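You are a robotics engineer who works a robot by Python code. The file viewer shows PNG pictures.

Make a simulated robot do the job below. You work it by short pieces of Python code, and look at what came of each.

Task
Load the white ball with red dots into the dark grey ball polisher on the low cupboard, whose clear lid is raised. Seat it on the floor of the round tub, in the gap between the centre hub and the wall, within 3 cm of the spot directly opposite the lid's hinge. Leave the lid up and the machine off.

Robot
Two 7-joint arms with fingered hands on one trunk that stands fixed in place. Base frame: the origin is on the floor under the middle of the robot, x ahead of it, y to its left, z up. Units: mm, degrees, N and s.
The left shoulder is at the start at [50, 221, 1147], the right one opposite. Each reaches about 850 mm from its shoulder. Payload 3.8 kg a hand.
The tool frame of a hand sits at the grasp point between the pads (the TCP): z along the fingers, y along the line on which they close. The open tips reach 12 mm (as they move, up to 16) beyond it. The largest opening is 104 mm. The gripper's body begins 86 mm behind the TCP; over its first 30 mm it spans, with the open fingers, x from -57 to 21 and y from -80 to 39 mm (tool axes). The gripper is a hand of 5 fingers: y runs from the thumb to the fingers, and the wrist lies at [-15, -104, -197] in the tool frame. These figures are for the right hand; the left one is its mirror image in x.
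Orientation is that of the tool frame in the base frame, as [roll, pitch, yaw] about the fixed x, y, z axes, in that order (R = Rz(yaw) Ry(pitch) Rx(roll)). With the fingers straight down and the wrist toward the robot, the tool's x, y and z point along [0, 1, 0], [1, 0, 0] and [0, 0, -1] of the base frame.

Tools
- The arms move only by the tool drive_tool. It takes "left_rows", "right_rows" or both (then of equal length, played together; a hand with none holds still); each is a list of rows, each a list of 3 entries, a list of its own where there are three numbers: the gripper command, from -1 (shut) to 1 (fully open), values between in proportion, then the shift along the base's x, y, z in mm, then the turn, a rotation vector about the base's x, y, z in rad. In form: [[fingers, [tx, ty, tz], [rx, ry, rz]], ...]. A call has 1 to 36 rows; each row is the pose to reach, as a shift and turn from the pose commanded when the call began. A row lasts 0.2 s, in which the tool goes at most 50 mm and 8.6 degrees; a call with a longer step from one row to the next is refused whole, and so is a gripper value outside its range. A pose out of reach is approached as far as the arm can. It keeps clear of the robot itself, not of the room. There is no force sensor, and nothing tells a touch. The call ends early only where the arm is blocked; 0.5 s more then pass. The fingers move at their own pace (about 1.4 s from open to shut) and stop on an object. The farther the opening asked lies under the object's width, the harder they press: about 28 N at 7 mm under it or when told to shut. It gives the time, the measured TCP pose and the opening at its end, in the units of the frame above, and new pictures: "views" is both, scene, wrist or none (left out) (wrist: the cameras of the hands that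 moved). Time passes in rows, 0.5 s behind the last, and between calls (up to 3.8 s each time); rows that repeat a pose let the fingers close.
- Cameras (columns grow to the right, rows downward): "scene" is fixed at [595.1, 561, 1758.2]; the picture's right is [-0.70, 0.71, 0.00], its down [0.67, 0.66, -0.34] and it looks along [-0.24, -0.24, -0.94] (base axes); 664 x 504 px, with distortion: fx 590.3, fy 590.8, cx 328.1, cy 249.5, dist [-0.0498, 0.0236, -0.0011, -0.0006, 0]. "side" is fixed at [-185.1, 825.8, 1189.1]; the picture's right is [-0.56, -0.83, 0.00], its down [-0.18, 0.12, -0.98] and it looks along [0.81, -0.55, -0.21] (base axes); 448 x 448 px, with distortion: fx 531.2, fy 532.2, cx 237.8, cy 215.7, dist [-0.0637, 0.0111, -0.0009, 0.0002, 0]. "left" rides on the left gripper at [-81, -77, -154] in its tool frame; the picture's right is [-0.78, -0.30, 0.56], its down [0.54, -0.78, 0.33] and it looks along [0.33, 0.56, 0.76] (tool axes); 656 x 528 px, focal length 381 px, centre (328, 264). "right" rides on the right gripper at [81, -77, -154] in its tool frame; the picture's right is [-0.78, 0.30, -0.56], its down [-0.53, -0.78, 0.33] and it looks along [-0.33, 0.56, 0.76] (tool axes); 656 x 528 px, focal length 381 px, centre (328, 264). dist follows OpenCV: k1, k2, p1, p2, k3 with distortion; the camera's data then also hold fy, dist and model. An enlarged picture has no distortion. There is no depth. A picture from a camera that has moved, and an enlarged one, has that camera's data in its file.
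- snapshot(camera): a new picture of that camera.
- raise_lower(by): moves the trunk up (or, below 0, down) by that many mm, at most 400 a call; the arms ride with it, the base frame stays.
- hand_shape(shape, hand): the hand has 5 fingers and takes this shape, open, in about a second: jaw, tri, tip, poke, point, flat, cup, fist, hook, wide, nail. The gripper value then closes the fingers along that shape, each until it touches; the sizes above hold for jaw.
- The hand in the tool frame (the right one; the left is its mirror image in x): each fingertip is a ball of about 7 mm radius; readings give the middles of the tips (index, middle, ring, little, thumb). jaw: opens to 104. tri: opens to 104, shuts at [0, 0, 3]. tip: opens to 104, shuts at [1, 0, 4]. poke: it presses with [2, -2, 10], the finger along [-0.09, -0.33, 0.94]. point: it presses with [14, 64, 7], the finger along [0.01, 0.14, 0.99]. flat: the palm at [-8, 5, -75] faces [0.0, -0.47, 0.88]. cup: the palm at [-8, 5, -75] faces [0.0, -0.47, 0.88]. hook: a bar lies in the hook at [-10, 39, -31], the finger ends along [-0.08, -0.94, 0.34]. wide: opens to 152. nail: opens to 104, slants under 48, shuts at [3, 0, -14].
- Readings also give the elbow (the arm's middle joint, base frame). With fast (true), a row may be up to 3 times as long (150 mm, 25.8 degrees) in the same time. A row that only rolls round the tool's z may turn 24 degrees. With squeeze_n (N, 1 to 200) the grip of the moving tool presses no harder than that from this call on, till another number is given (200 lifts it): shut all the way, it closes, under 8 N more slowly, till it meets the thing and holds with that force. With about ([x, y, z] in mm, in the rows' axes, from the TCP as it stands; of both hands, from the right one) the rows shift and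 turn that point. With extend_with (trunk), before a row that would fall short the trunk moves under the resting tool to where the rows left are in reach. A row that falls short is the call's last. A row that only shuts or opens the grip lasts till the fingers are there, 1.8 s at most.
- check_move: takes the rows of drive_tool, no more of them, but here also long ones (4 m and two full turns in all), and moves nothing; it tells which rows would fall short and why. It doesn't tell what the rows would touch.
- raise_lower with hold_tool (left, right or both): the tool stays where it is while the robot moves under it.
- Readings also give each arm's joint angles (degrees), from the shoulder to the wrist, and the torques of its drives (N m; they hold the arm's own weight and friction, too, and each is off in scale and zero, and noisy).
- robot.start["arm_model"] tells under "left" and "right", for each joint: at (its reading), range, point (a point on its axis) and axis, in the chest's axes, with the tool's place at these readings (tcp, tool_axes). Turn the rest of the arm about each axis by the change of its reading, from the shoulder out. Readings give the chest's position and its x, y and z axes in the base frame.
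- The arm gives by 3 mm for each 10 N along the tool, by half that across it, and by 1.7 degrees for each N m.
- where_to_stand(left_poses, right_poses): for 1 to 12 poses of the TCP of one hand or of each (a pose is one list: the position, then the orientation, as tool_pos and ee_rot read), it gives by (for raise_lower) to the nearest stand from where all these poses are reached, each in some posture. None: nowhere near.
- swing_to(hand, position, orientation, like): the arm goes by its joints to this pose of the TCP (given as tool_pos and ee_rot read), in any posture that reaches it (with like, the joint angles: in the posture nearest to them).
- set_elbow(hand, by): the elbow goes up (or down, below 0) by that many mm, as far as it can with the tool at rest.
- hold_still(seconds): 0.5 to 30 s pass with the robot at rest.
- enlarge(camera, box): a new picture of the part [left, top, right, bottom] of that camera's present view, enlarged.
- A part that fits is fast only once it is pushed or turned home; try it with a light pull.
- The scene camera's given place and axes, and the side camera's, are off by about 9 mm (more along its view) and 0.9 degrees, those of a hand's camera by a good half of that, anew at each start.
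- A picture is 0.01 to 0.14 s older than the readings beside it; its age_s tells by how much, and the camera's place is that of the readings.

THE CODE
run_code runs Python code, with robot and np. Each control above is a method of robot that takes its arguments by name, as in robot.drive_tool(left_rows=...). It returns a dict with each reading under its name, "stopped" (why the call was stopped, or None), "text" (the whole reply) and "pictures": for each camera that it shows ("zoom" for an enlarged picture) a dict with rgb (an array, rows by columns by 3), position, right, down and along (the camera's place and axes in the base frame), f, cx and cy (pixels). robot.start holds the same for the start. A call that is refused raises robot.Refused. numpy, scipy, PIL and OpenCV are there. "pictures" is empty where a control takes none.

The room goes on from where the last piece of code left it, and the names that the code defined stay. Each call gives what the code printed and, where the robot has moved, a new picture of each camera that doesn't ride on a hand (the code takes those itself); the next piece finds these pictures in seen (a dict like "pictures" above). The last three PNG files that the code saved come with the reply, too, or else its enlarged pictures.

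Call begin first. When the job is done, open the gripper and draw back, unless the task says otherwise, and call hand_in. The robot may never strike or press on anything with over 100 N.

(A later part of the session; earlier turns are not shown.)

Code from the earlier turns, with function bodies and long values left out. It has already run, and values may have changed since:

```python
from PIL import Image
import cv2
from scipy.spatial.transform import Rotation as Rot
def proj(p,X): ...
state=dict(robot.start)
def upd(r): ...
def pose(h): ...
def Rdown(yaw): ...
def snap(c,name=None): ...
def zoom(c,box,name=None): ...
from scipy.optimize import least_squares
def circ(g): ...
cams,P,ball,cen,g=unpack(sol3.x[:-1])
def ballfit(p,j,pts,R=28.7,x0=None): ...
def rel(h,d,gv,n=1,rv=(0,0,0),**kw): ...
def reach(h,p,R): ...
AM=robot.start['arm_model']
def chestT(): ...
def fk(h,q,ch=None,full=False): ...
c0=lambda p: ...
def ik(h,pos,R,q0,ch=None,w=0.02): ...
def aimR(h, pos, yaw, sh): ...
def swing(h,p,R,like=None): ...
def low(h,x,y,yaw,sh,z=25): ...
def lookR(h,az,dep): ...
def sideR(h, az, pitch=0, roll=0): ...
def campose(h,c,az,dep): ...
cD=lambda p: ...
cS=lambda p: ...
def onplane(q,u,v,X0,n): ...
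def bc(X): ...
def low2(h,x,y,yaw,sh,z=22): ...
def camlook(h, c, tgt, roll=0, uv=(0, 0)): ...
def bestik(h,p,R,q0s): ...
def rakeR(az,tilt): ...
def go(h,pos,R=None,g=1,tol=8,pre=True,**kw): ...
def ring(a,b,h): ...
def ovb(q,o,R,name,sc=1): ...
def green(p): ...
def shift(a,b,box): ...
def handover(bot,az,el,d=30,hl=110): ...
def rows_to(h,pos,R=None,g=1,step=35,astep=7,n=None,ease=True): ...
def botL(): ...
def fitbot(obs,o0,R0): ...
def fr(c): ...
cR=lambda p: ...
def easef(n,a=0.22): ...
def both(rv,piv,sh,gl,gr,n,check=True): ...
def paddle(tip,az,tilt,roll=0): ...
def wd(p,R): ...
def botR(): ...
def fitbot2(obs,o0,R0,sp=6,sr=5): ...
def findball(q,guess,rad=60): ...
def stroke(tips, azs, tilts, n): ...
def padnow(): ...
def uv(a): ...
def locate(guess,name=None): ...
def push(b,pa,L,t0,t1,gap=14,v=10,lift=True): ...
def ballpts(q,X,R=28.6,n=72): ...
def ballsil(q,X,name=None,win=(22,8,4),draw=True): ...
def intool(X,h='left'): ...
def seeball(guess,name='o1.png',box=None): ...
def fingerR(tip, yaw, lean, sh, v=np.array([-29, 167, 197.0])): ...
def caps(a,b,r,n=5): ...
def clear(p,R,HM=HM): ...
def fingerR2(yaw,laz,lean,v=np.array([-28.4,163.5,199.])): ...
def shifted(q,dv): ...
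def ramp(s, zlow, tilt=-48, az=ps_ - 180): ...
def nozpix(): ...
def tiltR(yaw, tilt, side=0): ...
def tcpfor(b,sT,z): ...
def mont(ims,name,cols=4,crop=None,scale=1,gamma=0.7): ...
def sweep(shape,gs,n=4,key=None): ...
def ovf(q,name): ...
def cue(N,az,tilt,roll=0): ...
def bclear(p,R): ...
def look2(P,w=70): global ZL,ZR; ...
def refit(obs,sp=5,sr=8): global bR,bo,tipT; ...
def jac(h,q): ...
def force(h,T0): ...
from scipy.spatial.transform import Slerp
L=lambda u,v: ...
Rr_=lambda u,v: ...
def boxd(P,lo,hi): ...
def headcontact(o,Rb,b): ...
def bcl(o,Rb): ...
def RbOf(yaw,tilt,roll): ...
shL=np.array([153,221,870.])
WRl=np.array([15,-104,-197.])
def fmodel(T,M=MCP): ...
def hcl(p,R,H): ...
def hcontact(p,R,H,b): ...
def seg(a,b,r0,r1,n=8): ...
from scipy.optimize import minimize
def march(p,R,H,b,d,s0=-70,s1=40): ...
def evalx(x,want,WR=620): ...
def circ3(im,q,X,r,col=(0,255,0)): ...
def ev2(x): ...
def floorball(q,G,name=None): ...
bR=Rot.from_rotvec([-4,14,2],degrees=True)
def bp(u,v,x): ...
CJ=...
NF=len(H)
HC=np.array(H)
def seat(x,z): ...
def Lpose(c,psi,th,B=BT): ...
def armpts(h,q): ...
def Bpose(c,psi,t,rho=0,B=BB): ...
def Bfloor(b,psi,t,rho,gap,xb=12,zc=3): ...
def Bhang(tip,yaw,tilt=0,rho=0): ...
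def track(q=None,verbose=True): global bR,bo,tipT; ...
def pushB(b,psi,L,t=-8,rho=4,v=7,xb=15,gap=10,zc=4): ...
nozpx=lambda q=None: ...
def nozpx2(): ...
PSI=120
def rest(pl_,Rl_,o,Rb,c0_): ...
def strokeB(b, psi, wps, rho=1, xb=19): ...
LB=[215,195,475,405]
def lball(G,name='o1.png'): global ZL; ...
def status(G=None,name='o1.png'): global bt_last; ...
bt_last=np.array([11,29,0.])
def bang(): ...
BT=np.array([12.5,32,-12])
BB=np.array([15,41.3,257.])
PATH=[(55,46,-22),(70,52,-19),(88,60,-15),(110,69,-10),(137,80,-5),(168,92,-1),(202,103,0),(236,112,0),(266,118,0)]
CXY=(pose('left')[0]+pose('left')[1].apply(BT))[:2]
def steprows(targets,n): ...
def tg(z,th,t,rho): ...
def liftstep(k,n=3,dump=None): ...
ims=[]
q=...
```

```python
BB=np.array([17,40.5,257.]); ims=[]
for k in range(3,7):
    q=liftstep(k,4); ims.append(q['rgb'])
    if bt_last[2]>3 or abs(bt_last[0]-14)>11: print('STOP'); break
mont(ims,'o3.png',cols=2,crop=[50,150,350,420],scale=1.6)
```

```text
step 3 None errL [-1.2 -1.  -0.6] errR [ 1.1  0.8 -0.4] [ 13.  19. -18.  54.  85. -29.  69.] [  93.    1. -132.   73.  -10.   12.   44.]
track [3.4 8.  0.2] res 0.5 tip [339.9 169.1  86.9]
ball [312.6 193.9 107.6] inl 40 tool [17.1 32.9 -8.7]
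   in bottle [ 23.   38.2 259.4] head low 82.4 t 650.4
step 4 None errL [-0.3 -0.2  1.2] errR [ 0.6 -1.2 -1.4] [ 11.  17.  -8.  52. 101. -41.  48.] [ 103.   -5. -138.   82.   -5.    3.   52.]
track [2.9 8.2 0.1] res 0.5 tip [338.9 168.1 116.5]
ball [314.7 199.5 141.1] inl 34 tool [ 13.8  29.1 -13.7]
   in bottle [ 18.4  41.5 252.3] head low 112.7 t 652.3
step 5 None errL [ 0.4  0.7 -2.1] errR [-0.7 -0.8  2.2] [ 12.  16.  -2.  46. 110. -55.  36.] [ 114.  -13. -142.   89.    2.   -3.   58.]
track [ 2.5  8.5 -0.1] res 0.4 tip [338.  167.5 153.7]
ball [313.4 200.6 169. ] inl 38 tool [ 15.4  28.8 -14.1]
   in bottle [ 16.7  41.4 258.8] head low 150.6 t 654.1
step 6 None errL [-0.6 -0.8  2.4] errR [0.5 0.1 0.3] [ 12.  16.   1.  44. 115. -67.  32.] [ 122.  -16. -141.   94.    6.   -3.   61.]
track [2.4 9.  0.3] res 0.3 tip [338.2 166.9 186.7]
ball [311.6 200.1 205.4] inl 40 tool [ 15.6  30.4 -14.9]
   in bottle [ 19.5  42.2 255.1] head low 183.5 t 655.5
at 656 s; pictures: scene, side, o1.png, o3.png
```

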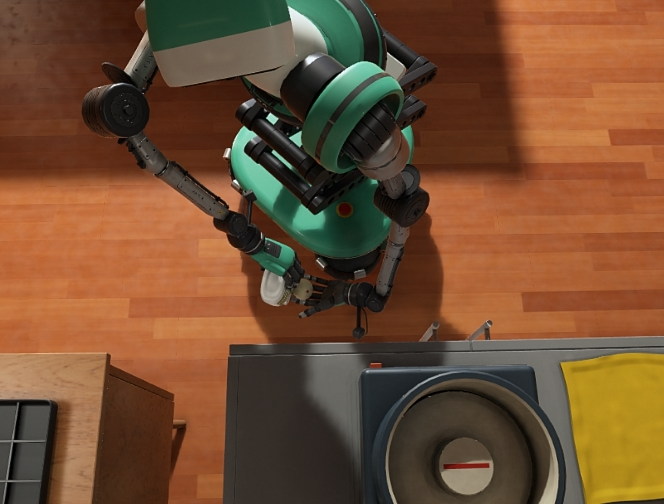

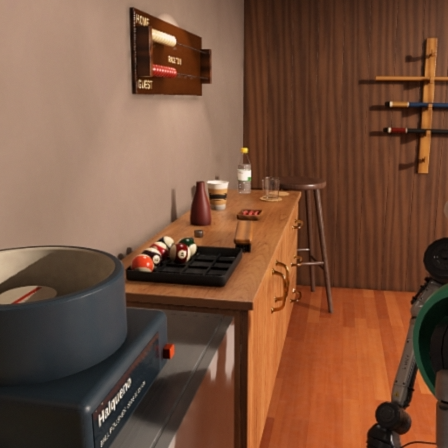

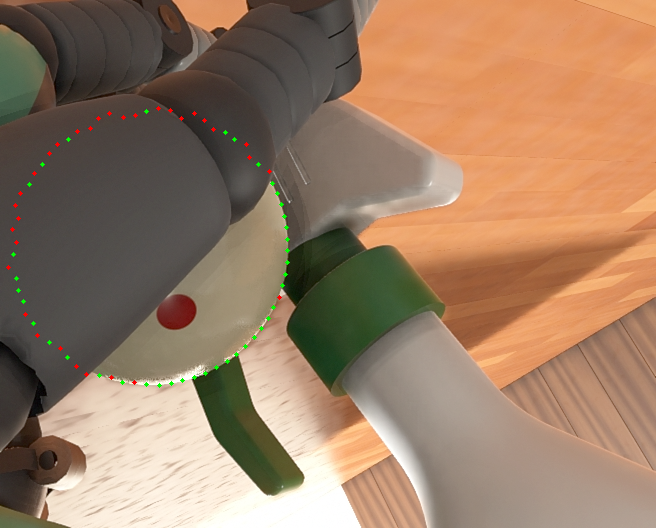

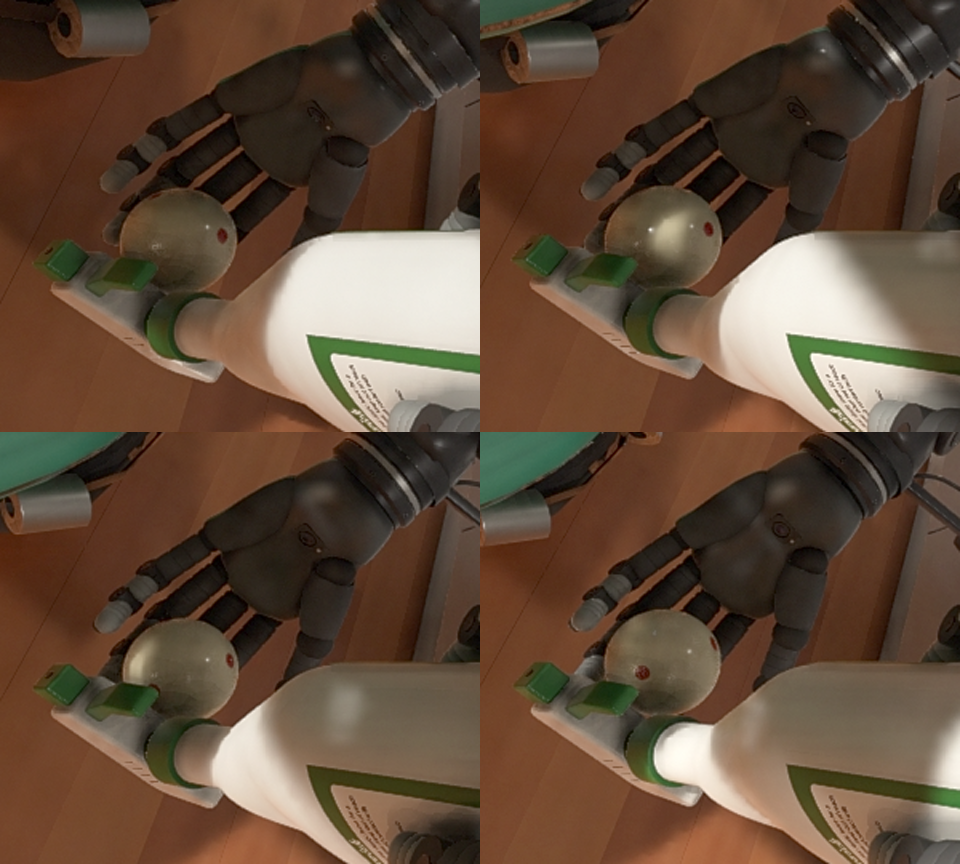

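```python
ims=[]
for k,back in ((7,8),(8,20)):
    BB=np.array([19,41+back,257.]); q=liftstep(k,5); ims.append(q['rgb'])
u,v=proj(q,pose('left')[0]+pose('left')[1].apply([14,20,-30]))[0]; ZR=cR(zoom('right',[int(u-100),int(v-95),int(u+100),int(v+65)]))
X,n=ballsil(ZR,pose('left')[0]+pose('left')[1].apply([12,25,-25]),'o2.png'); print(X,n,intool(X),state['left_fingertips'])
mont(ims,'o3.png',cols=2,crop=[50,150,350,420],scale=1.6)
```

```text
step 7 None errL [ 2.   2.1 -0.9] errR [-1.1 -0.  -0.7] [ 14.  17.   3.  39. 119. -78.  28.] [ 128.  -14. -139.   99.   18.   -3.   51.]
track [ 1.5  9.1 -1.1] res 0.9 tip [344.8 162.  218.9]
ball [311.2 202.9 234.6] inl 33 tool [ 18.3  30.5 -16.8]
   in bottle [ 19.9  52.6 258.4] head low 215.7 t 657.4
step 8 None errL [-1.2 -1.6 -0.1] errR [1.3 0.6 0.6] [ 10.  18.   2.  45. 123. -81.  30.] [ 134.  -11. -136.  104.   36.   -4.   36.]
track [ 1.6  9.  -0.7] res 1.0 tip [354.3 150.8 250.3]
ball [305.2 203.6 265.7] inl 35 tool [ 18.2  27.6 -21. ]
   in bottle [ 29.1  70.1 259.5] head low 247.2 t 658.9
[309.11 210.56 265.05] 58 [ 11.34  26.27 -24.85] [[-12.9, 59.3, -0.4], [10.1, 65.5, 7.1], [32.6, 58.8, 0.3], [54.4, 43.4, -15.9], [-54.5, 39.9, -35.3]]
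at 659 s; pictures: scene, side, o1.png, o2.png, o3.png
```

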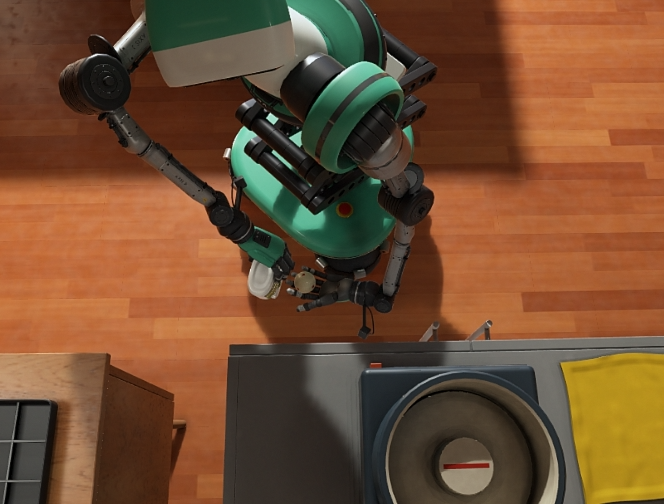

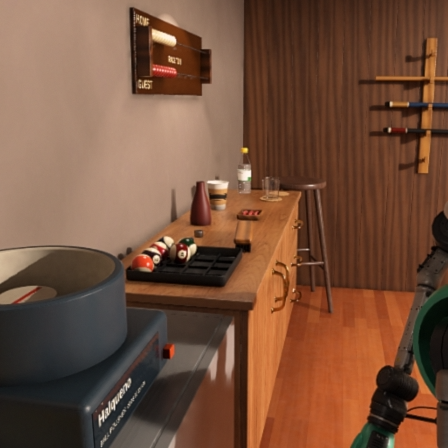

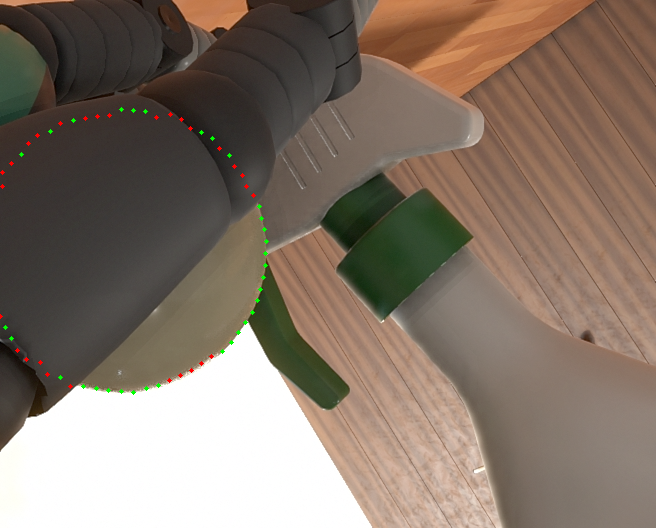

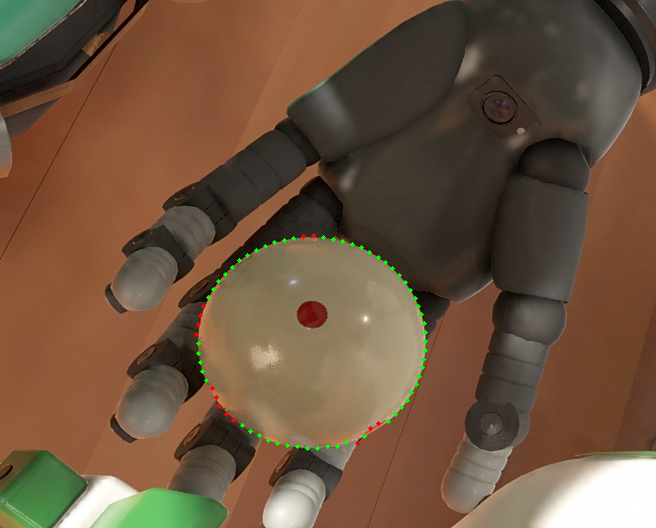

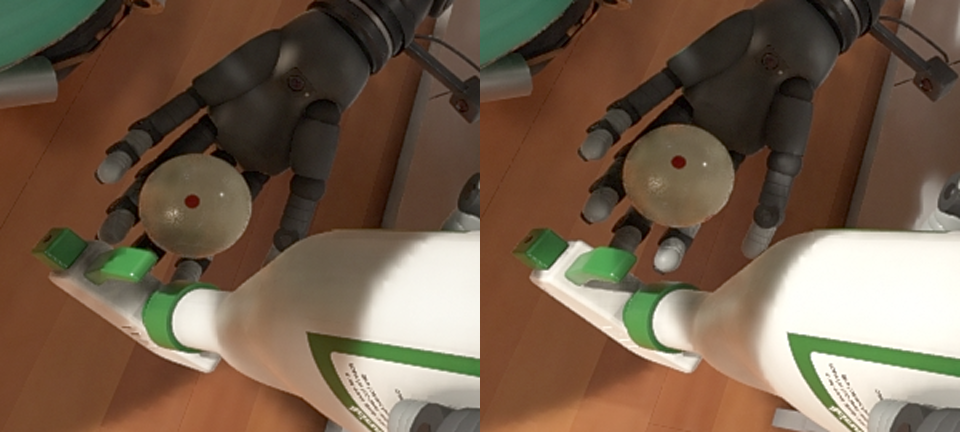

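```python
p,R=pose('right')
go('right',p+uv(-60)*70+[0,0,-10],R,g=-1,step=18)
go('right',*Bhang([440,-70,240],85,0,15),g=-1,step=22,astep=6); track()
BT=np.array([14,26,-23.]); TH=119
def Lp(c,phi,th=None): return Lpose(c,phi+180,TH if th is None else th,BT)
def Lnow():
    p,R=pose('left'); d=R.inv().apply([0,0,-1]); x=R.apply([1,0,0])
    return p+R.apply(BT),(np.degrees(np.arctan2(x[1],x[0]))+90+180)%360-180,np.degrees(np.arctan2(d[1],d[2])),np.degrees(np.arcsin(d[0]))
print(Lnow())
def Lrows(c1,phi1,th1,n=None,step=20,astep=3):
    c0_,phi0,th0,sd=Lnow(); c1=np.array(c1,float); p0,R0=pose('left')
    if n is None: n=int(np.clip(np.ceil(1.45*max(np.linalg.norm(c1-c0_)/step,abs(phi1-phi0)/astep,abs(th1-th0)/astep)),3,36))
    rows=[]
    for s in np.arange(1,n+1)/n:
        k=0.5-0.5*np.cos(np.pi*s)
        R=tiltR(phi0+(phi1-phi0)*k+180,th0+(th1-th0)*k); R=R*Rot.from_rotvec((1-k)*(tiltR(phi0+180,th0).inv()*R0).as_rotvec())
        rows.append([-0.9,(c0_+(c1-c0_)*k-R.apply(BT)-p0).tolist(),(R*R0.inv()).as_rotvec().tolist()])
    return rows
ql=np.array(state['left_joint angles'])
for c,phi in (([350,210,370],-48),([400,220,480],-35),([440,225,570],-25),([470,230,650],-15)):
    p,R=Lp(c,phi); ql,e1,e2=ik('left',p,R,ql); W=p+R.apply(HC[:,:3]); print(c,phi,ql.round(),round(e1,1),hcl(p,R,HC).round(),'cupb',(892-(W[:,0]+W[:,1])-HC[:,3]*1.41).min().round(),armpts('left',ql)[3].round())
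for c,phi in (([400,220,480],-35),([470,230,650],-15)):
    print(robot.check_move(left_rows=Lrows(c,phi,TH))['text'])
```

```text
stopped None | pos [409.4, 106.0, 452.4] rot [-177.8, 15.3, -146.4] gap 40.4 
  joints [133.8, -1.1, -141.3, 106.9, 31.7, 0.5, 31.4] elbow [441.6, -198.5, 913.9] 
  torq [14.88, 1.63, 7.87, -0.41, -0.02, 1.05, 0.0]
stopped None | pos [483.8, -72.9, 449.5] rot [-178.1, 9.7, 179.2] gap 40.3 
  joints [134.2, 34.1, -147.3, 115.2, 40.9, -5.6, 24.0] elbow [406.1, -368.0, 903.8] 
  torq [15.61, 0.08, 7.62, 1.58, -0.1, 1.32, 0.11]
track [ 1.   9.4 -1.6] res 1.2 tip [437.  -71.4 240.2]
(array([307.96, 207.73, 266.17]), np.float64(-60.099999999999994), np.float64(117.8), np.float64(-0.3999999999999989))
[350, 210, 370] -48 [-10.  15.  10.  86. 127. -65.  47.] 0.0 [ 98. 182. 189. 324.] cupb 152.0 [-10. 300. 639.]
[400, 220, 480] -35 [-22.  12.  15. 114. 126. -45.  62.] 0.0 [206. 297. 300. 434.] cupb 146.0 [-56. 288. 676.]
[440, 225, 570] -25 [-28.  16.  15. 134. 122. -24.  76.] 0.0 [299. 393. 382. 524.] cupb 127.0 [-69. 311. 701.]
[470, 230, 650] -15 [-22.  12.  15. 141. 102. -18.  96.] 14.7 [378. 474. 456. 604.] cupb 100.0 [-56. 287. 676.]
every row is in reach
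left fingertips at the last pose, as now bent (base frame): [[444.0, 222.0, 463.0], [439.0, 197.0, 461.0], [419.0, 184.0, 464.0], [388.0, 178.0, 470.0], [435.0, 278.0, 463.0]]
left hand would fall short: row 26, 27, 28, 29, 30, 31 (row 26: joint 4 at its end (1 is at the shoulder); short by 6.0 mm and 1.0 degrees; the last pose is in reach with the trunk moved by 50.0 mm; with extend_with the robot looks for a place from which the rows are in reach)
left fingertips at the last pose, as now bent (base frame): [[511.0, 247.0, 633.0], [514.0, 222.0, 631.0], [500.0, 202.0, 634.0], [473.0, 187.0, 640.0], [483.0, 297.0, 633.0]]
at 664 s; pictures: scene, side, 1180_zoom.png
```

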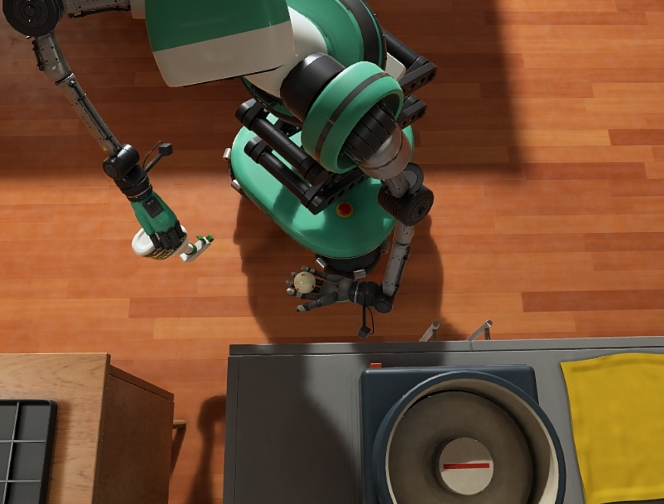

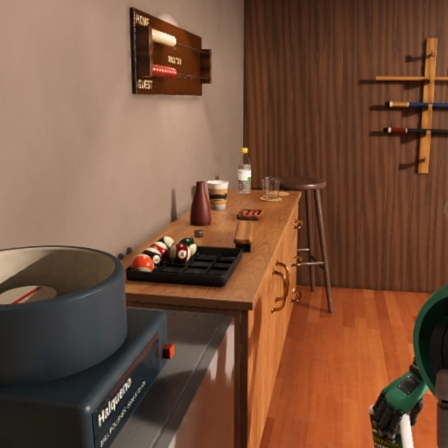

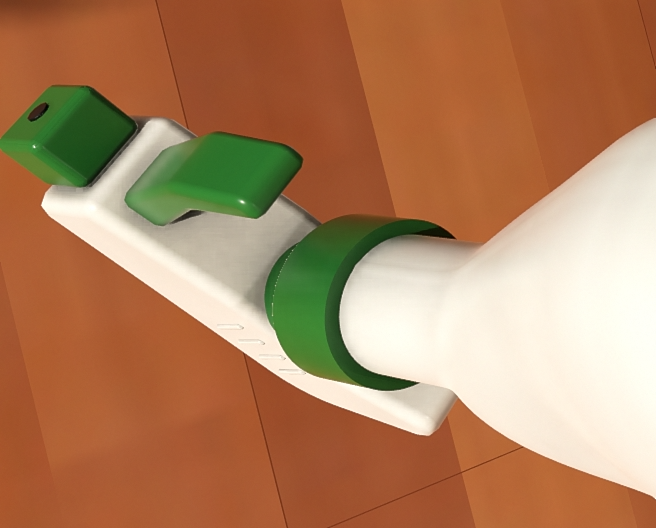

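```python
def Lgo(c,phi,th,**k):
    rows=Lrows(c,phi,th,**k); t=robot.check_move(left_rows=rows)['text'].split('\n')[0]
    if 'every row' not in t: raise RuntimeError(t)
    r=upd(robot.drive_tool(left_rows=rows)); c1,ph,t1,sd=Lnow(); print(r['stopped'],'c',c1.round(1),'phi',round(ph,1),'th',round(t1,1),'side',round(sd,1),np.round(r['left_joint angles']),np.round(r['left_elbow']),'t',r['t'])
    return r
def topview(name='o2.png',w=42):
    q=cS(snap('scene')); u,v=proj(q,Lnow()[0])[0]; h=int(w*0.76); u=np.clip(u,w,664-w); v=np.clip(v,h,504-h)
    Z=cS(zoom('scene',[int(u-w),int(v-h),int(u+w),int(v+h)])); im=np.clip(255*(Z['rgb']/255.)**0.7,0,255).astype(np.uint8); circ3(im,Z,Lnow()[0],28.6); Image.fromarray(im).save(name); return Z
Lgo([415,225,520],-30,120)
go('right',*Bhang([480,-170,250],40,0,15),g=-1,step=22,astep=6); track()
topview(); Zb=zoom('left',LB,'o1.png')
```

```text
None c [413.6 225.4 520. ] phi -30.3 th 119.9 side 0.0 [-26.  12.  16. 124. 126. -38.  66.] [-66. 289. 689.] t 668.3
stopped None | pos [510.8, -200.4, 459.1] rot [-177.3, 10.2, 133.2] gap 40.0 
  joints [111.0, 69.5, -120.1, 123.7, 27.9, -34.8, 40.4] elbow [273.8, -486.9, 832.7] 
  torq [12.31, 0.79, 8.58, 3.2, -0.72, 1.06, 0.01]
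track [ 1.4  9.4 -1.5] res 0.8 tip [ 477.6 -169.6  249.5]
at 672 s; pictures: scene, side, o2.png, o1.png
```

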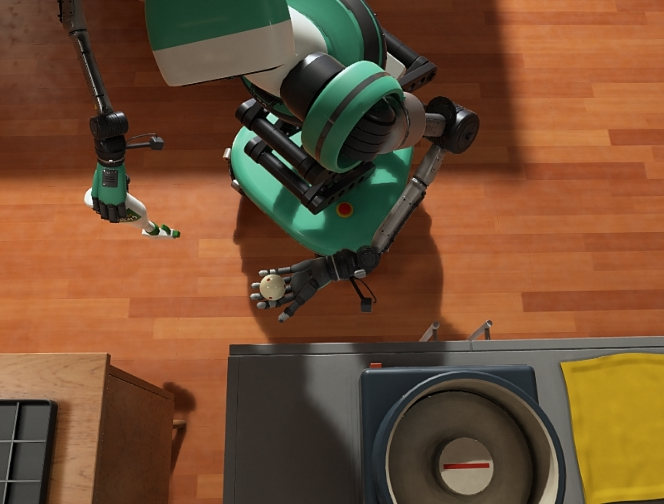

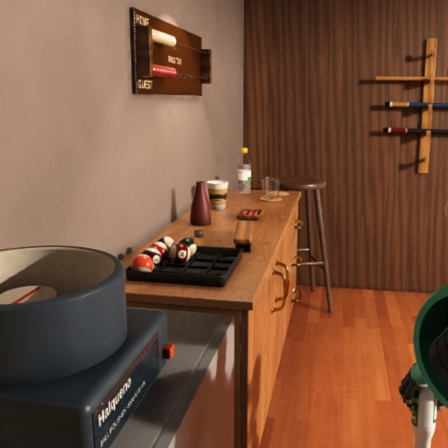

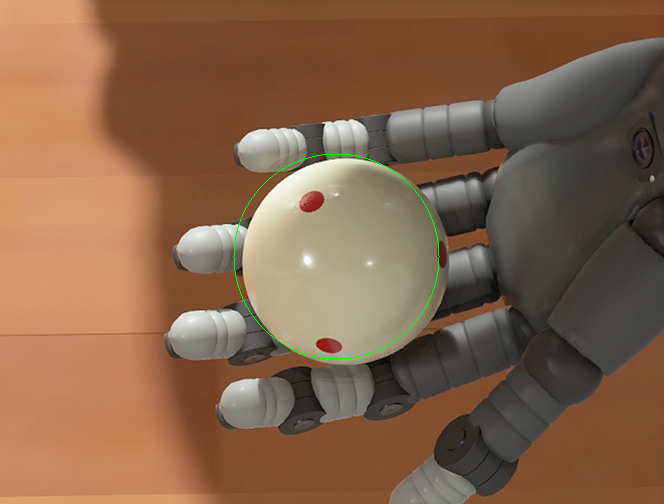

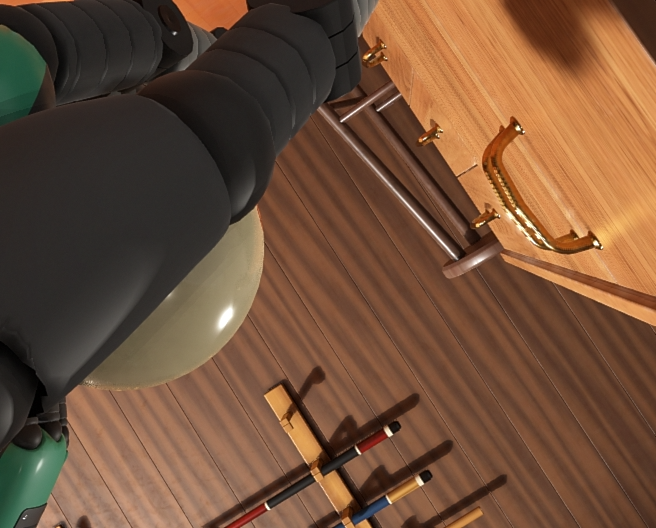

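```python
r=upd(robot.raise_lower(by=35,hold_tool='both')); print(r['stopped'],r['t'],r['chest position'],r['trunk travel left (down, up)'],Lnow(),np.round(r['left_joint angles']),r['right_tool_pos'],r['right_ee_rot'])
topview()
```

```text
None 672.9 [100.5, -1.4, 932.6] [-35.0, 421.0] (array([414.11, 225.43, 520.2 ]), np.float64(-30.30000000000001), np.float64(119.89999999999999), np.float64(3.1805546814635168e-15)) [-22.  10.  13. 112. 126. -40.  62.] [510.9, -200.0, 458.9] [-177.2, 10.2, 133.3]
at 673 s; pictures: scene, side, o2.png
```

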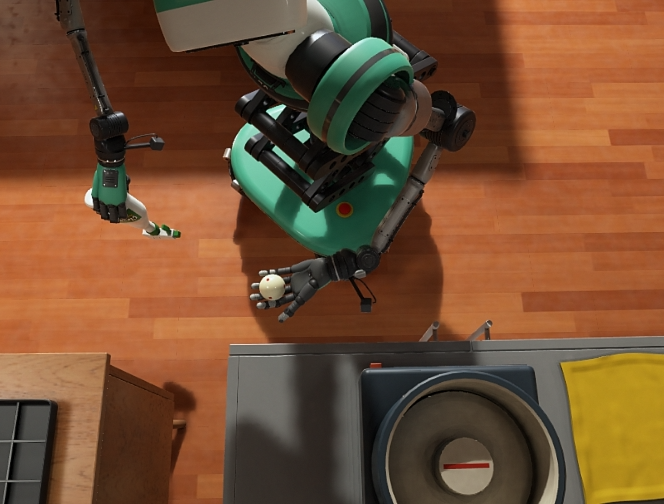

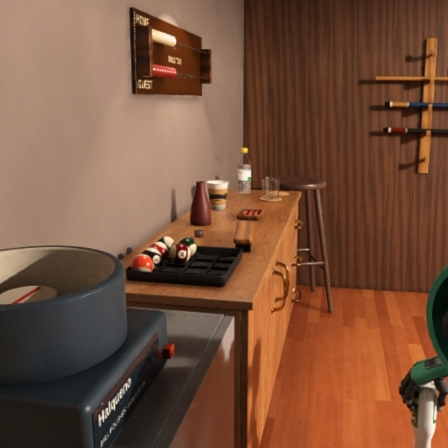

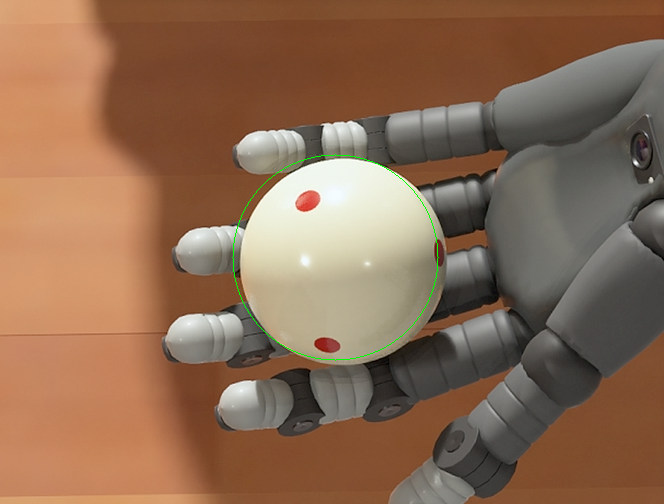

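```python
for i in range(2):
    r=upd(robot.raise_lower(by=42,hold_tool='both')); print(r['stopped'],r['t'],r['chest position'],Lnow(),np.round(r['left_joint angles']),r['right_tool_pos'],np.round(r['right_joint angles']))
print('shoulder',armpts('left',np.array(state['left_joint angles']))[1].round(), cen, g)
topview()
Zs=cS(zoom('scene',[340,340,620,504]))
im=np.clip(255*(Zs['rgb']/255.)**0.7,0,255).astype(np.uint8); a=np.linspace(0,2*np.pi,120)
for k,(z,rr) in circ(g).items():
    print(k,round(z,1),round(rr,1))
    for u,w in proj(Zs,np.stack([cen[0]+rr*np.cos(a),cen[1]+rr*np.sin(a),z+0*a],1)): cv2.circle(im,(int(round(u)),int(round(w))),1,(0,255,0),-1)
Image.fromarray(im).save('o1.png')
```

```text
None 674.3 [78.8, -1.2, 982.9] (array([413.81, 225.13, 519.8 ]), np.float64(-30.30000000000001), np.float64(119.89999999999999), np.float64(3.1805546814635168e-15)) [-17.   9.  11.  98. 126. -44.  56.] [511.1, -200.2, 458.7] [  91.   55. -119.  101.   16.  -25.   53.]
None 676.0 [56.1, -0.4, 1034.7] (array([413.91, 225.53, 519.8 ]), np.float64(-30.30000000000001), np.float64(119.89999999999999), np.float64(3.1805546814635168e-15)) [-11.   7.  11.  82. 127. -49.  50.] [510.5, -200.3, 458.6] [  78.   47. -116.   86.   12.  -19.   57.]
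shoulder [  94.  221. 1023.] [469.23 698.96] {'zrim': np.float64(974.4039810963355), 'rin': np.float64(104.4570428420274), 'rout': np.float64(120.39510293590403), 'zfl': np.float64(901.467775416908), 'rfl': np.float64(101.98910153835601), 'zhub': np.float64(945.6436315334073), 'rhub': np.float64(35.79403697328347)}
rimin 974.4 104.5
rimout 974.4 120.4
floor 901.5 102.0
hub 945.6 35.8
hubb 901.5 35.8
at 676 s; pictures: scene, side, o2.png, o1.png
```

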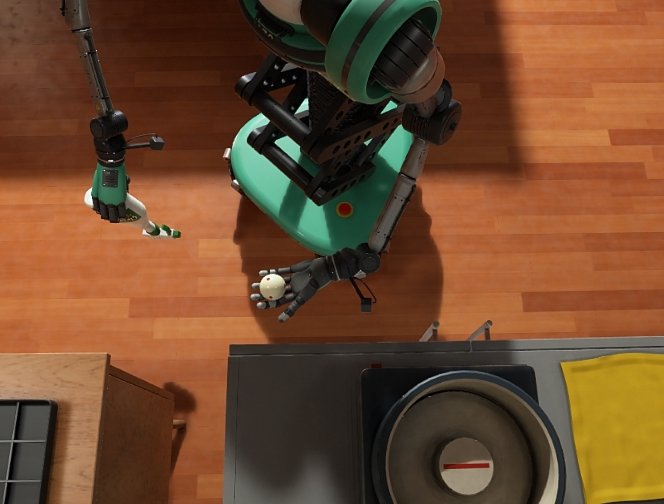

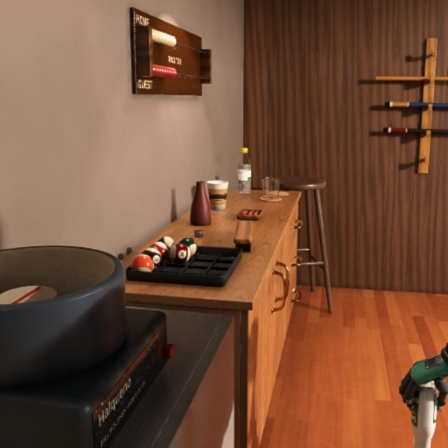

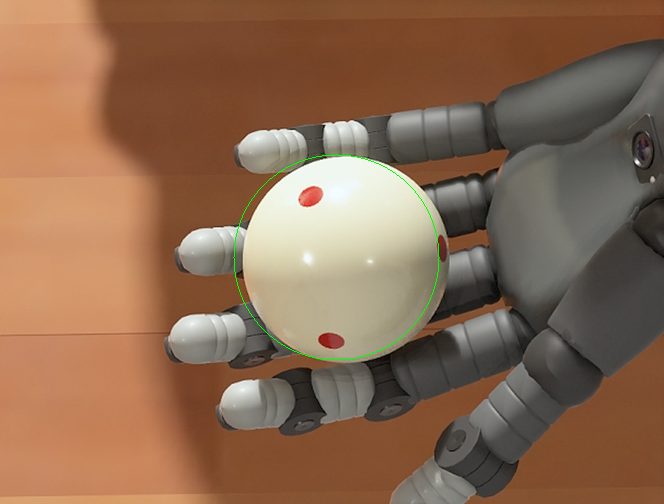

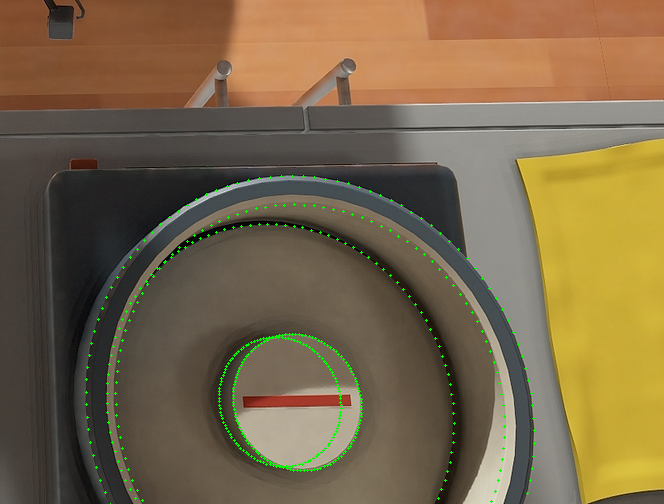

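```python
shL=armpts('left',np.array(state['left_joint angles']))[1]; CEN=np.array([469.3,698.9])
def tubd(W):
    d=W[:,:2]-CEN; r=np.hypot(*d.T); z=W[:,2]
    def box(r0,r1,z1): dr=np.maximum(r0-r,r-r1); dz=z-z1; return np.where((dr>0)&(dz>0),np.hypot(dr,dz),np.maximum(dr,dz))
    U=d@uv(45.5)[:2]; V=d@uv(135.5)[:2]
    lid=np.hypot(np.maximum(118-U,0),np.maximum(np.abs(V)-130,0))
    return np.stack([box(104.4,120.5,974.5),box(-1,36,945.7),z-902,lid],1)
def tcl(p,R,H=None):
    H=HC if H is None else H
    return (tubd(p+R.apply(H[:,:3]))-H[:,3:4]).min(0)
TIPM=CJ[1][0]
def relpose(phi,th,rt,z):
    R=tiltR(phi+180,th); return np.r_[CEN+uv(phi)[:2]*rt,z]-R.apply([13,TIPM[1],TIPM[2]]),R
def lowest(phi,th,rt,mg=6):
    z=1040
    while tcl(*relpose(phi,th,rt,z-0.5))[:2].min()>mg and z>910: z-=0.5
    return z
def ballrest(p,R,c0_):
    W=p+R.apply(HC[:NF,:3]); rr=HC[:NF,3]+28.6
    con=[{'type':'ineq','fun':lambda c:np.linalg.norm(W-c,axis=1)-rr},{'type':'ineq','fun':lambda c:tubd(c[None])[0,:3]-28.6}]
    c=c0_.copy()
    for it in range(25):
        c=minimize(lambda x:x[2]+0.05*np.sum((x-c)**2),c,constraints=con,method='SLSQP').x
    return c
PHI=-15; c=None; ql=np.array([60,60,20,50,100,-70,60.])
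for th,rt in ((120,90),(110,90),(100,90),(92,90),(85,90),(78,90),(72,88),(72,78),(72,68),(72,58),(72,50),(72,42),(72,35)):
    z=lowest(PHI,th,rt); p,R=relpose(PHI,th,rt,z); c=ballrest(p,R,p+R.apply(BT) if c is None else c+[0,0,0.]); ql,e1,e2=ik('left',p,R,ql)
    d=c[:2]-CEN; print(th,rt,'tipz',z,tcl(p,R).round(),'ball r',np.hypot(*d).round(1),'az',np.degrees(np.arctan2(d[1],d[0])).round(),'z',c[2].round(1),'tool',R.inv().apply(c-p).round(),'wr',np.linalg.norm(p+R.apply(WRl)-shL).round(),ql.round(),round(e1))
```

```text
120 90 tipz 983.0 [ 6. 11. 55. 31.] ball r 42.0 az -17.0 z 1001.5 tool [ 14.  26. -27.] wr 561.0 [ 36.  57.  49.  62.  95. -79. 121.] 0
110 90 tipz 969.0 [ 7.  6. 49. 30.] ball r 45.9 az -16.0 z 995.6 tool [ 14.  26. -27.] wr 564.0 [ 35.  63.  43.  61.  92. -81. 125.] 0
100 90 tipz 960.5 [ 7.  6. 48. 29.] ball r 57.0 az -16.0 z 994.2 tool [ 14.  27. -21.] wr 570.0 [ 39.  69.  32.  59.  91. -83. 129.] 0
92 90 tipz 953.5 [ 7.  6. 44. 28.] ball r 75.4 az -15.0 z 989.3 tool [13. 29. -8.] wr 577.0 [ 50.  74.  17.  55.  90. -85. 131.] 0
85 90 tipz 947.5 [ 7.  6. 38. 26.] ball r 77.9 az -15.0 z 985.2 tool [ 13.  29. -10.] wr 585.0 [ 67.  73.   3.  51.  81. -90. 131.] 0
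78 90 tipz 940.5 [ 7.  6. 32. 24.] ball r 76.8 az -16.0 z 981.9 tool [ 14.  28. -16.] wr 595.0 [ 82.  69.  -8.  46.  71. -96. 131.] 0
72 88 tipz 936.0 [ 8.  6. 27. 22.] ball r 76.4 az -16.0 z 980.2 tool [ 14.  27. -19.] wr 603.0 [ 93.  66. -15.  40.  63. -99. 129.] 0
72 78 tipz 942.0 [15.  6. 33. 27.] ball r 76.5 az -15.0 z 980.6 tool [13. 29. -8.] wr 601.0 [  93.   67.  -14.   41.   63. -101.  129.] 0
72 68 tipz 947.0 [21.  6. 38. 32.] ball r 76.7 az -15.0 z 981.7 tool [12. 30.  3.] wr 600.0 [  92.   68.  -14.   42.   64. -102.  129.] 0
72 58 tipz 952.5 [27.  6. 44. 37.] ball r 76.9 az -16.0 z 982.2 tool [15. 31. 14.] wr 599.0 [  92.   69.  -13.   43.   65. -103.  129.] 0
72 50 tipz 955.0 [31.  6. 46. 41.] ball r 76.0 az -18.0 z 978.1 tool [17. 36. 23.] wr 597.0 [  91.   70.  -12.   44.   65. -103.  130.] 0
72 42 tipz 957.5 [33.  6. 48. 45.] ball r 75.8 az -22.0 z 930.6 tool [22. 81. 46.] wr 596.0 [  90.   71.  -12.   45.   66. -104.  130.] 0
72 35 tipz 959.0 [35.  6. 50. 48.] ball r 75.8 az -22.0 z 930.6 tool [22. 80. 53.] wr 595.0 [  89.   72.  -11.   46.   67. -104.  130.] 0
at 676 s; pictures: none, as the robot has not moved
```

```python
Lgo([470,240,720],-20,120); topview('o1.png')
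Lgo([525,285,920],-10,120); topview('o2.png',w=52)
```

```text
None c [470.1 238.  720. ] phi -19.9 th 120.3 side 0.1 [-24.  30.   6. 125. 123.  -8.  82.] [-55. 365. 815.] t 680.1
None c [525.  285.9 921.2] phi -9.8 th 120.0 side -0.1 [-60.  76.  59. 143. 162.  30.  95.] [  49.  512. 1006.] t 684.8
at 686 s; pictures: scene, side, o1.png, o2.png
```

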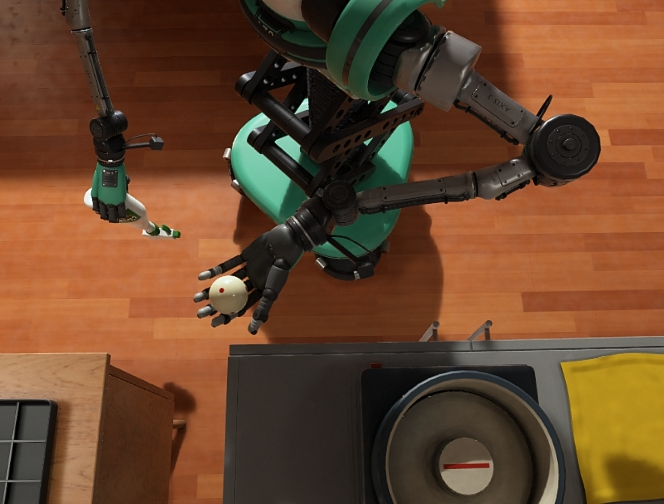

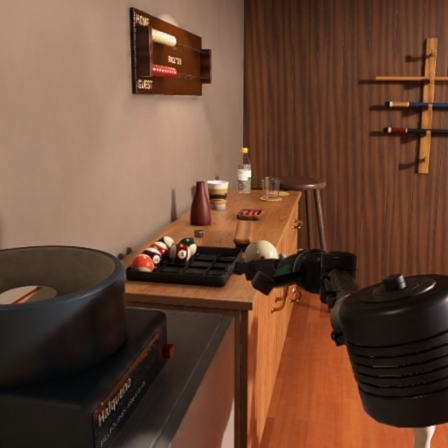

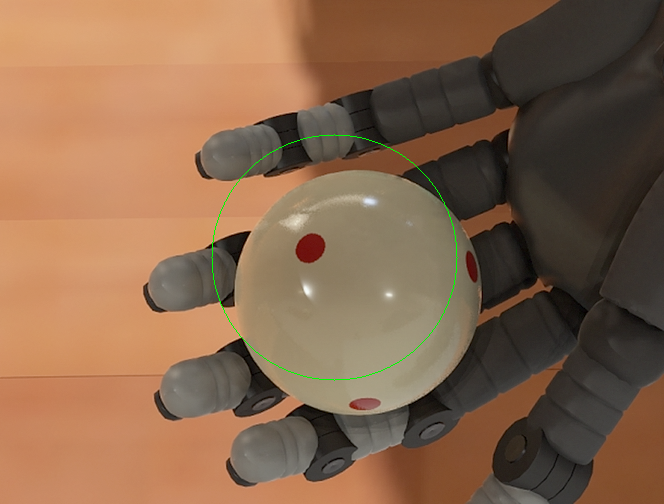

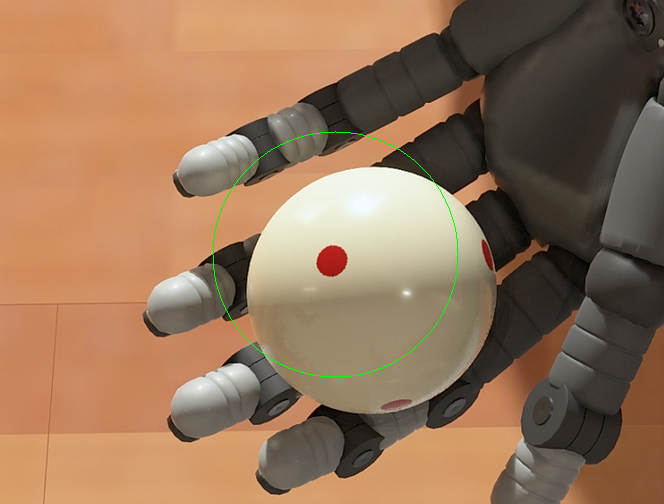

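```python
BT=np.array([8,24,-28.])
lo_,hi_=np.array(AM['left']['range']).T
def ikpath(wps,q,w=0.02):
    c0_,ph0,th0,_=Lnow()
    for c1,ph1,th1 in wps:
        for k in np.linspace(0,1,7)[1:]:
            p,R=Lp(c0_*(1-k)+np.array(c1)*k,ph0*(1-k)+ph1*k,th0*(1-k)+th1*k); q,e1,e2=ik('left',p,R,q)
            if k in (0.5,1): print(np.round(p+R.apply(BT)),round(ph0*(1-k)+ph1*k),q.round(),round(e1,1),round(e2,1),armpts('left',q)[3].round(),tcl(p,R).round())
        c0_,ph0,th0=np.array(c1,float),ph1,th1
    return q
def cof(phi,th,rt,z): p,R=relpose(phi,th,rt,z); return p+R.apply(BT)
q_=np.array(state['left_joint angles'])
print('left route'); ikpath([([590,440,1040],20,120),([540,620,1075],65,120),(cof(115,120,90,1055),115,120),(cof(115,120,90,983),115,120),(cof(115,82,90,945),115,82),(cof(115,82,35,959),115,82)],q_)
print('right route'); ikpath([([560,400,1050],-10,120),(cof(-15,120,90,1055),-15,120),(cof(-15,120,90,983),-15,120),(cof(-15,82,90,945),-15,82)],q_)
for c,phi in (([590,440,1040],20),([590,360,980],5),([600,330,940],0)): print(robot.check_move(left_rows=Lrows(c,phi,120))['text'].split('\n')[0])
```

```text
left route
[555. 366. 980.] 5 [-63.  79.  68. 135. 161.  40. 101.] 7.9 7.7 [  67.  513. 1014.] [129. 218.  33. 271.]
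[ 590.  440. 1040.] 20 [-63.  86.  74. 123. 161.  47. 103.] 14.5 15.3 [  98.  514. 1023.] [106. 195.  93. 199.]
[ 565.  530. 1058.] 42 [ 68. -18.  42. 119. 154.  58. -28.] 0.0 0.0 [326. 150. 868.] [ 59. 128. 110. 127.]
[ 540.  620. 1075.] 65 [ 76. -11.  46. 105. 126.  48.  -7.] 0.0 0.0 [352. 187. 900.] [ 55. 105. 128.  69.]
[ 494.  677. 1075.] 90 [78.  0. 43. 89. 94. 53. 27.] 0.0 0.0 [357. 241. 908.] [ 65.  83. 127.  62.]
[ 448.  733. 1074.] 115 [84. 17. 39. 63. 75. 71. 53.] 0.0 0.0 [353. 325. 947.] [ 70.  83. 127.  51.]
[ 448.  733. 1038.] 115 [80. 16. 41. 64. 76. 71. 56.] 0.0 0.0 [347. 320. 926.] [39. 47. 91. 51.]
[ 448.  733. 1002.] 115 [76. 15. 42. 64. 77. 70. 59.] 0.0 0.0 [340. 317. 907.] [ 6. 11. 55. 51.]
[443. 743. 997.] 115 [88. 17. 49. 60. 83. 75. 50.] 0.0 0.0 [356. 325. 961.] [ 5.  8. 49. 49.]
[438. 753. 991.] 115 [101.  23.  54.  49.  87.  83.  46.] 0.0 0.0 [ 351.  357. 1022.] [ 7.  7. 36. 47.]
[450. 729. 998.] 115 [100.  19.  53.  53.  87.  85.  45.] 0.0 0.0 [ 360.  339. 1019.] [26.  4. 43. 57.]
[ 462.  704. 1005.] 115 [100.  16.  52.  56.  86.  87.  46.] 0.0 0.0 [ 366.  322. 1017.] [32.  6. 50. 66.]
right route
[540. 346. 985.] -10 [-63.  72.  71. 135. 161.  17. 101.] 6.0 6.3 [  32.  507. 1010.] [108. 197.  38. 291.]
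[ 560.  400. 1050.] -10 [-63.  73.  81. 123. 161.   3. 106.] 9.6 10.8 [  36.  509. 1015.] [ 98. 177. 103. 234.]
[ 535.  547. 1062.] -12 [-47.  69.  82. 102. 128. -33. 139.] 0.0 0.0 [ 23. 504. 992.] [ 49. 117. 115. 119.]
[ 509.  693. 1074.] -15 [-39.  81.  78.  60. 146. -60. 114.] 0.0 0.0 [  81.  514. 1016.] [ 70.  83. 127.  31.]
[ 509.  693. 1038.] -15 [-40.  79.  73.  61. 151. -57. 108.] 0.0 0.0 [  74.  513. 1008.] [39. 47. 91. 31.]
[ 509.  693. 1002.] -15 [-39.  78.  67.  62. 157. -56. 102.] 0.0 0.0 [  69.  512. 1001.] [ 6. 11. 55. 31.]
[520. 690. 997.] -15 [-43.  85.  76.  58. 132. -64. 120.] 0.0 0.0 [  97.  514. 1025.] [ 5.  8. 49. 28.]
[531. 688. 991.] -15 [-41.  97.  76.  49. 115. -77. 129.] 0.0 0.0 [ 147.  507. 1057.] [ 7.  7. 36. 26.]
left hand would fall short: row 4, 5, 6, 7, 8, 9, 10, 11, 12, 13, 14, 15 (row 4: joint 1, 4, 5 at its end (1 is at the shoulder); short by 16.0 mm and 2.0 degrees; another posture of the arm reaches the last pose; with extend_with the robot looks for a place from which the rows are in reach)
left hand would fall short: row 3, 4, 5, 6, 7, 8, 9 (row 3: joint 1, 5 at its end (1 is at the shoulder); short by 9.0 mm and 1.0 degrees; another posture of the arm reaches the last pose; with extend_with the robot looks for a place from which the rows are in reach)
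left hand would fall short: row 3, 4, 5, 6, 7 (row 3: joint 1, 5 at its end (1 is at the shoulder); short by 9.0 mm and 1.0 degrees; another posture of the arm reaches the last pose; with extend_with the robot looks for a place from which the rows are in reach)
at 686 s; pictures: scene, side
```

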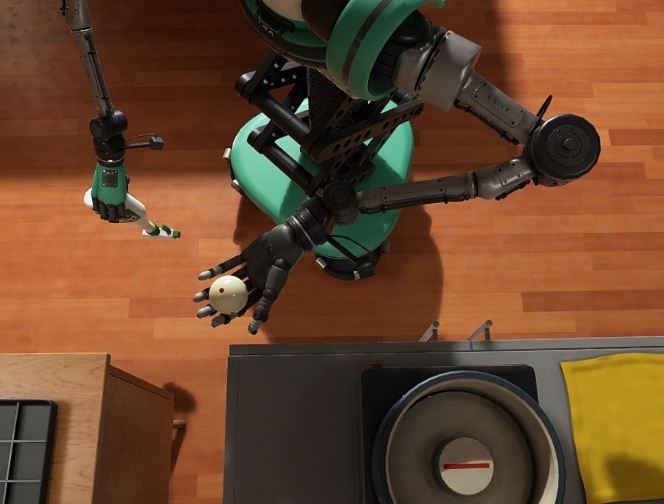

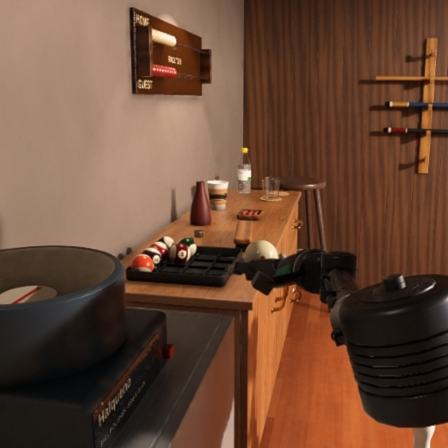

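```python
print(state['chest position'],state['chest axes'])
def chestAt(dz):
    # extrapolate the trunk's line
    zs=[890.3,932.6,982.9,1034.7,1152]; xs=[118.2,100.5,78.8,56.1,robot.start['chest position'][0]]
    a0=np.degrees(np.arcsin(-robot.start['chest axes'][0][2])); an=np.degrees(np.arcsin(-state['chest axes'][0][2]))
    z=state['chest position'][2]+dz; x=np.interp(z,zs,xs); a=np.interp(z,[890.3,state['chest position'][2],1152],[30.8,an,a0])
    return np.array([x,0,z]),Rot.from_euler('y',a,degrees=True).as_matrix()
def swivel(p,R,q,ch=None,steps=40,dq=4,sgn=1):
    out=[]; q=np.array(q,float); prev=None
    def f(x): a,B=fk('left',x,ch); return np.r_[a-p,np.degrees(Rot.from_matrix(B@R.as_matrix().T).as_rotvec())*3]
    for i in range(steps):
        for it in range(6):
            f0=f(q); J=np.array([(f(q+np.eye(7)[j]*0.01)-f0)/0.01 for j in range(7)]).T; q=q-np.linalg.pinv(J,1e-5)@f0
        n=np.linalg.svd(J)[2][-1]; e=fk('left',q,ch,True)[2][3]
        if prev is None: n=n*np.sign(fk('left',q+n*0.1,ch,True)[2][3][2]-e[2])*sgn
        elif n@prev<0: n=-n
        prev=n; out.append((q.copy(),e)); q=q+n*dq
    return out
p,R=pose('left'); qn=np.array(state['left_joint angles'])
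for q_,e in swivel(p,R,qn,sgn=-1,steps=30,dq=8)[::2]: print(q_.round(),e.round())
```

```text
[53.0, -0.4, 1041.2] [[0.9582, 0.0, -0.2861], [0.0, 1.0, 0.0001], [0.2861, -0.0001, 0.9582]]
[-60.  76.  59. 143. 162.  30.  95.] [  48.  510. 1004.]
[-50.  74.  49. 143. 166.  30.  89.] [ 43. 507. 988.]
[-40.  71.  41. 143. 171.  29.  81.] [ 37. 502. 968.]
[-32.  67.  34. 143. 177.  28.  72.] [ 32. 495. 945.]
[-25.  62.  29. 143. 184.  28.  61.] [ 27. 485. 920.]
[-20.  57.  26. 143. 191.  29.  50.] [ 23. 471. 894.]
[-15.  51.  23. 143. 198.  31.  38.] [ 21. 454. 866.]
[-11.  44.  22. 143. 205.  33.  26.] [ 21. 431. 838.]
[ -7.  36.  21. 143. 211.  37.  15.] [ 24. 402. 809.]
[ -3.  28.  21. 143. 216.  41.   4.] [ 30. 365. 782.]
[  0.  18.  21. 143. 219.  47.  -7.] [ 41. 322. 759.]
[  4.   8.  22. 143. 220.  53. -17.] [ 58. 274. 743.]
[  9.  -2.  24. 143. 220.  59. -26.] [ 78. 223. 737.]
[ 14. -12.  27. 143. 219.  66. -35.] [103. 173. 741.]
[ 19. -22.  31. 143. 217.  72. -43.] [129. 127. 755.]
at 686 s; pictures: none, as the robot has not moved
```

```python
def attitude(q,ch=None):
    p,Rm=fk('left',q,ch); d=Rm.T@[0,0,-1]; x=Rm[:,0]
    return p+Rm@BT,(np.degrees(np.arctan2(x[1],x[0]))+270)%360-180,np.degrees(np.arctan2(d[1],d[2])),np.degrees(np.arcsin(d[0]))
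qn=np.array(state['left_joint angles']); print(qn,attitude(qn),Lnow())
for j6 in (30,20,10,0,-10,-20,-30,-40):
    q_=qn.copy(); q_[5]=j6
    q_[6]=least_squares(lambda x:attitude(np.r_[q_[:6],x])[3],[q_[6]]).x[0]; a=attitude(q_); print(j6,q_[6].round(),a[0].round(),np.round(a[1:],1))
W0=pose('left')[0]+pose('left')[1].apply(WRl); print(W0)
def Wrows(w1,phi1,th1,n):
    # rows about the wrist point
    p0,R0=pose('left'); w0=p0+R0.apply(WRl); _,phi0,th0,sd=Lnow(); rows=[]
    for s in np.arange(1,n+1)/n:
        k=0.5-0.5*np.cos(np.pi*s); R=tiltR(phi0+(phi1-phi0)*k+180,th0+(th1-th0)*k); R=R*Rot.from_rotvec((1-k)*(tiltR(phi0+180,th0).inv()*R0).as_rotvec())
        rows.append([-0.9,(w0+(np.array(w1)-w0)*k-R.apply(WRl)-p0).tolist(),(R*R0.inv()).as_rotvec().tolist()])
    return rows
for dw in ([0,0,0],[10,30,0],[0,60,0],[0,60,-20],[0,120,0]):
    for ph in (-45,-70): print(dw,ph,robot.check_move(left_rows=Wrows(W0+dw,ph,120,32))['text'].split('\n')[0][:170])
```

```text
[-60.4  75.6  58.7 142.8 162.3  30.5  95.1] (array([520.32, 292.15, 920.06]), np.float64(-9.80574408325566), np.float64(119.98140718028003), np.float64(-0.10185431275104145)) (array([520.76, 292.74, 920.43]), np.float64(-9.799999999999983), np.float64(120.00000000000001), np.float64(-0.09999999999999962))
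30 95.0 [520. 290. 920.] [-10.3 119.9   0. ]
20 94.0 [511. 254. 917.] [-20.4 119.2  -0. ]
10 92.0 [496. 221. 915.] [-30.5 118.7   0. ]
0 91.0 [476. 190. 914.] [-40.6 118.4  -0. ]
-10 89.0 [450. 163. 914.] [-50.7 118.4  -0. ]
-20 88.0 [420. 141. 915.] [-60.8 118.7  -0. ]
-30 86.0 [387. 125. 917.] [-70.9 119.2  -0. ]
-40 85.0 [352. 114. 920.] [-80.9 120.   -0. ]
[312.29 321.69 946.79]
[0, 0, 0] -45 every row is in reach
[0, 0, 0] -70 every row is in reach
[10, 30, 0] -45 every row is in reach
[10, 30, 0] -70 every row is in reach
[0, 60, 0] -45 every row is in reach
[0, 60, 0] -70 every row is in reach
[0, 60, -20] -45 every row is in reach
[0, 60, -20] -70 every row is in reach
[0, 120, 0] -45 every row is in reach
[0, 120, 0] -70 every row is in reach
at 686 s; pictures: scene, side
```

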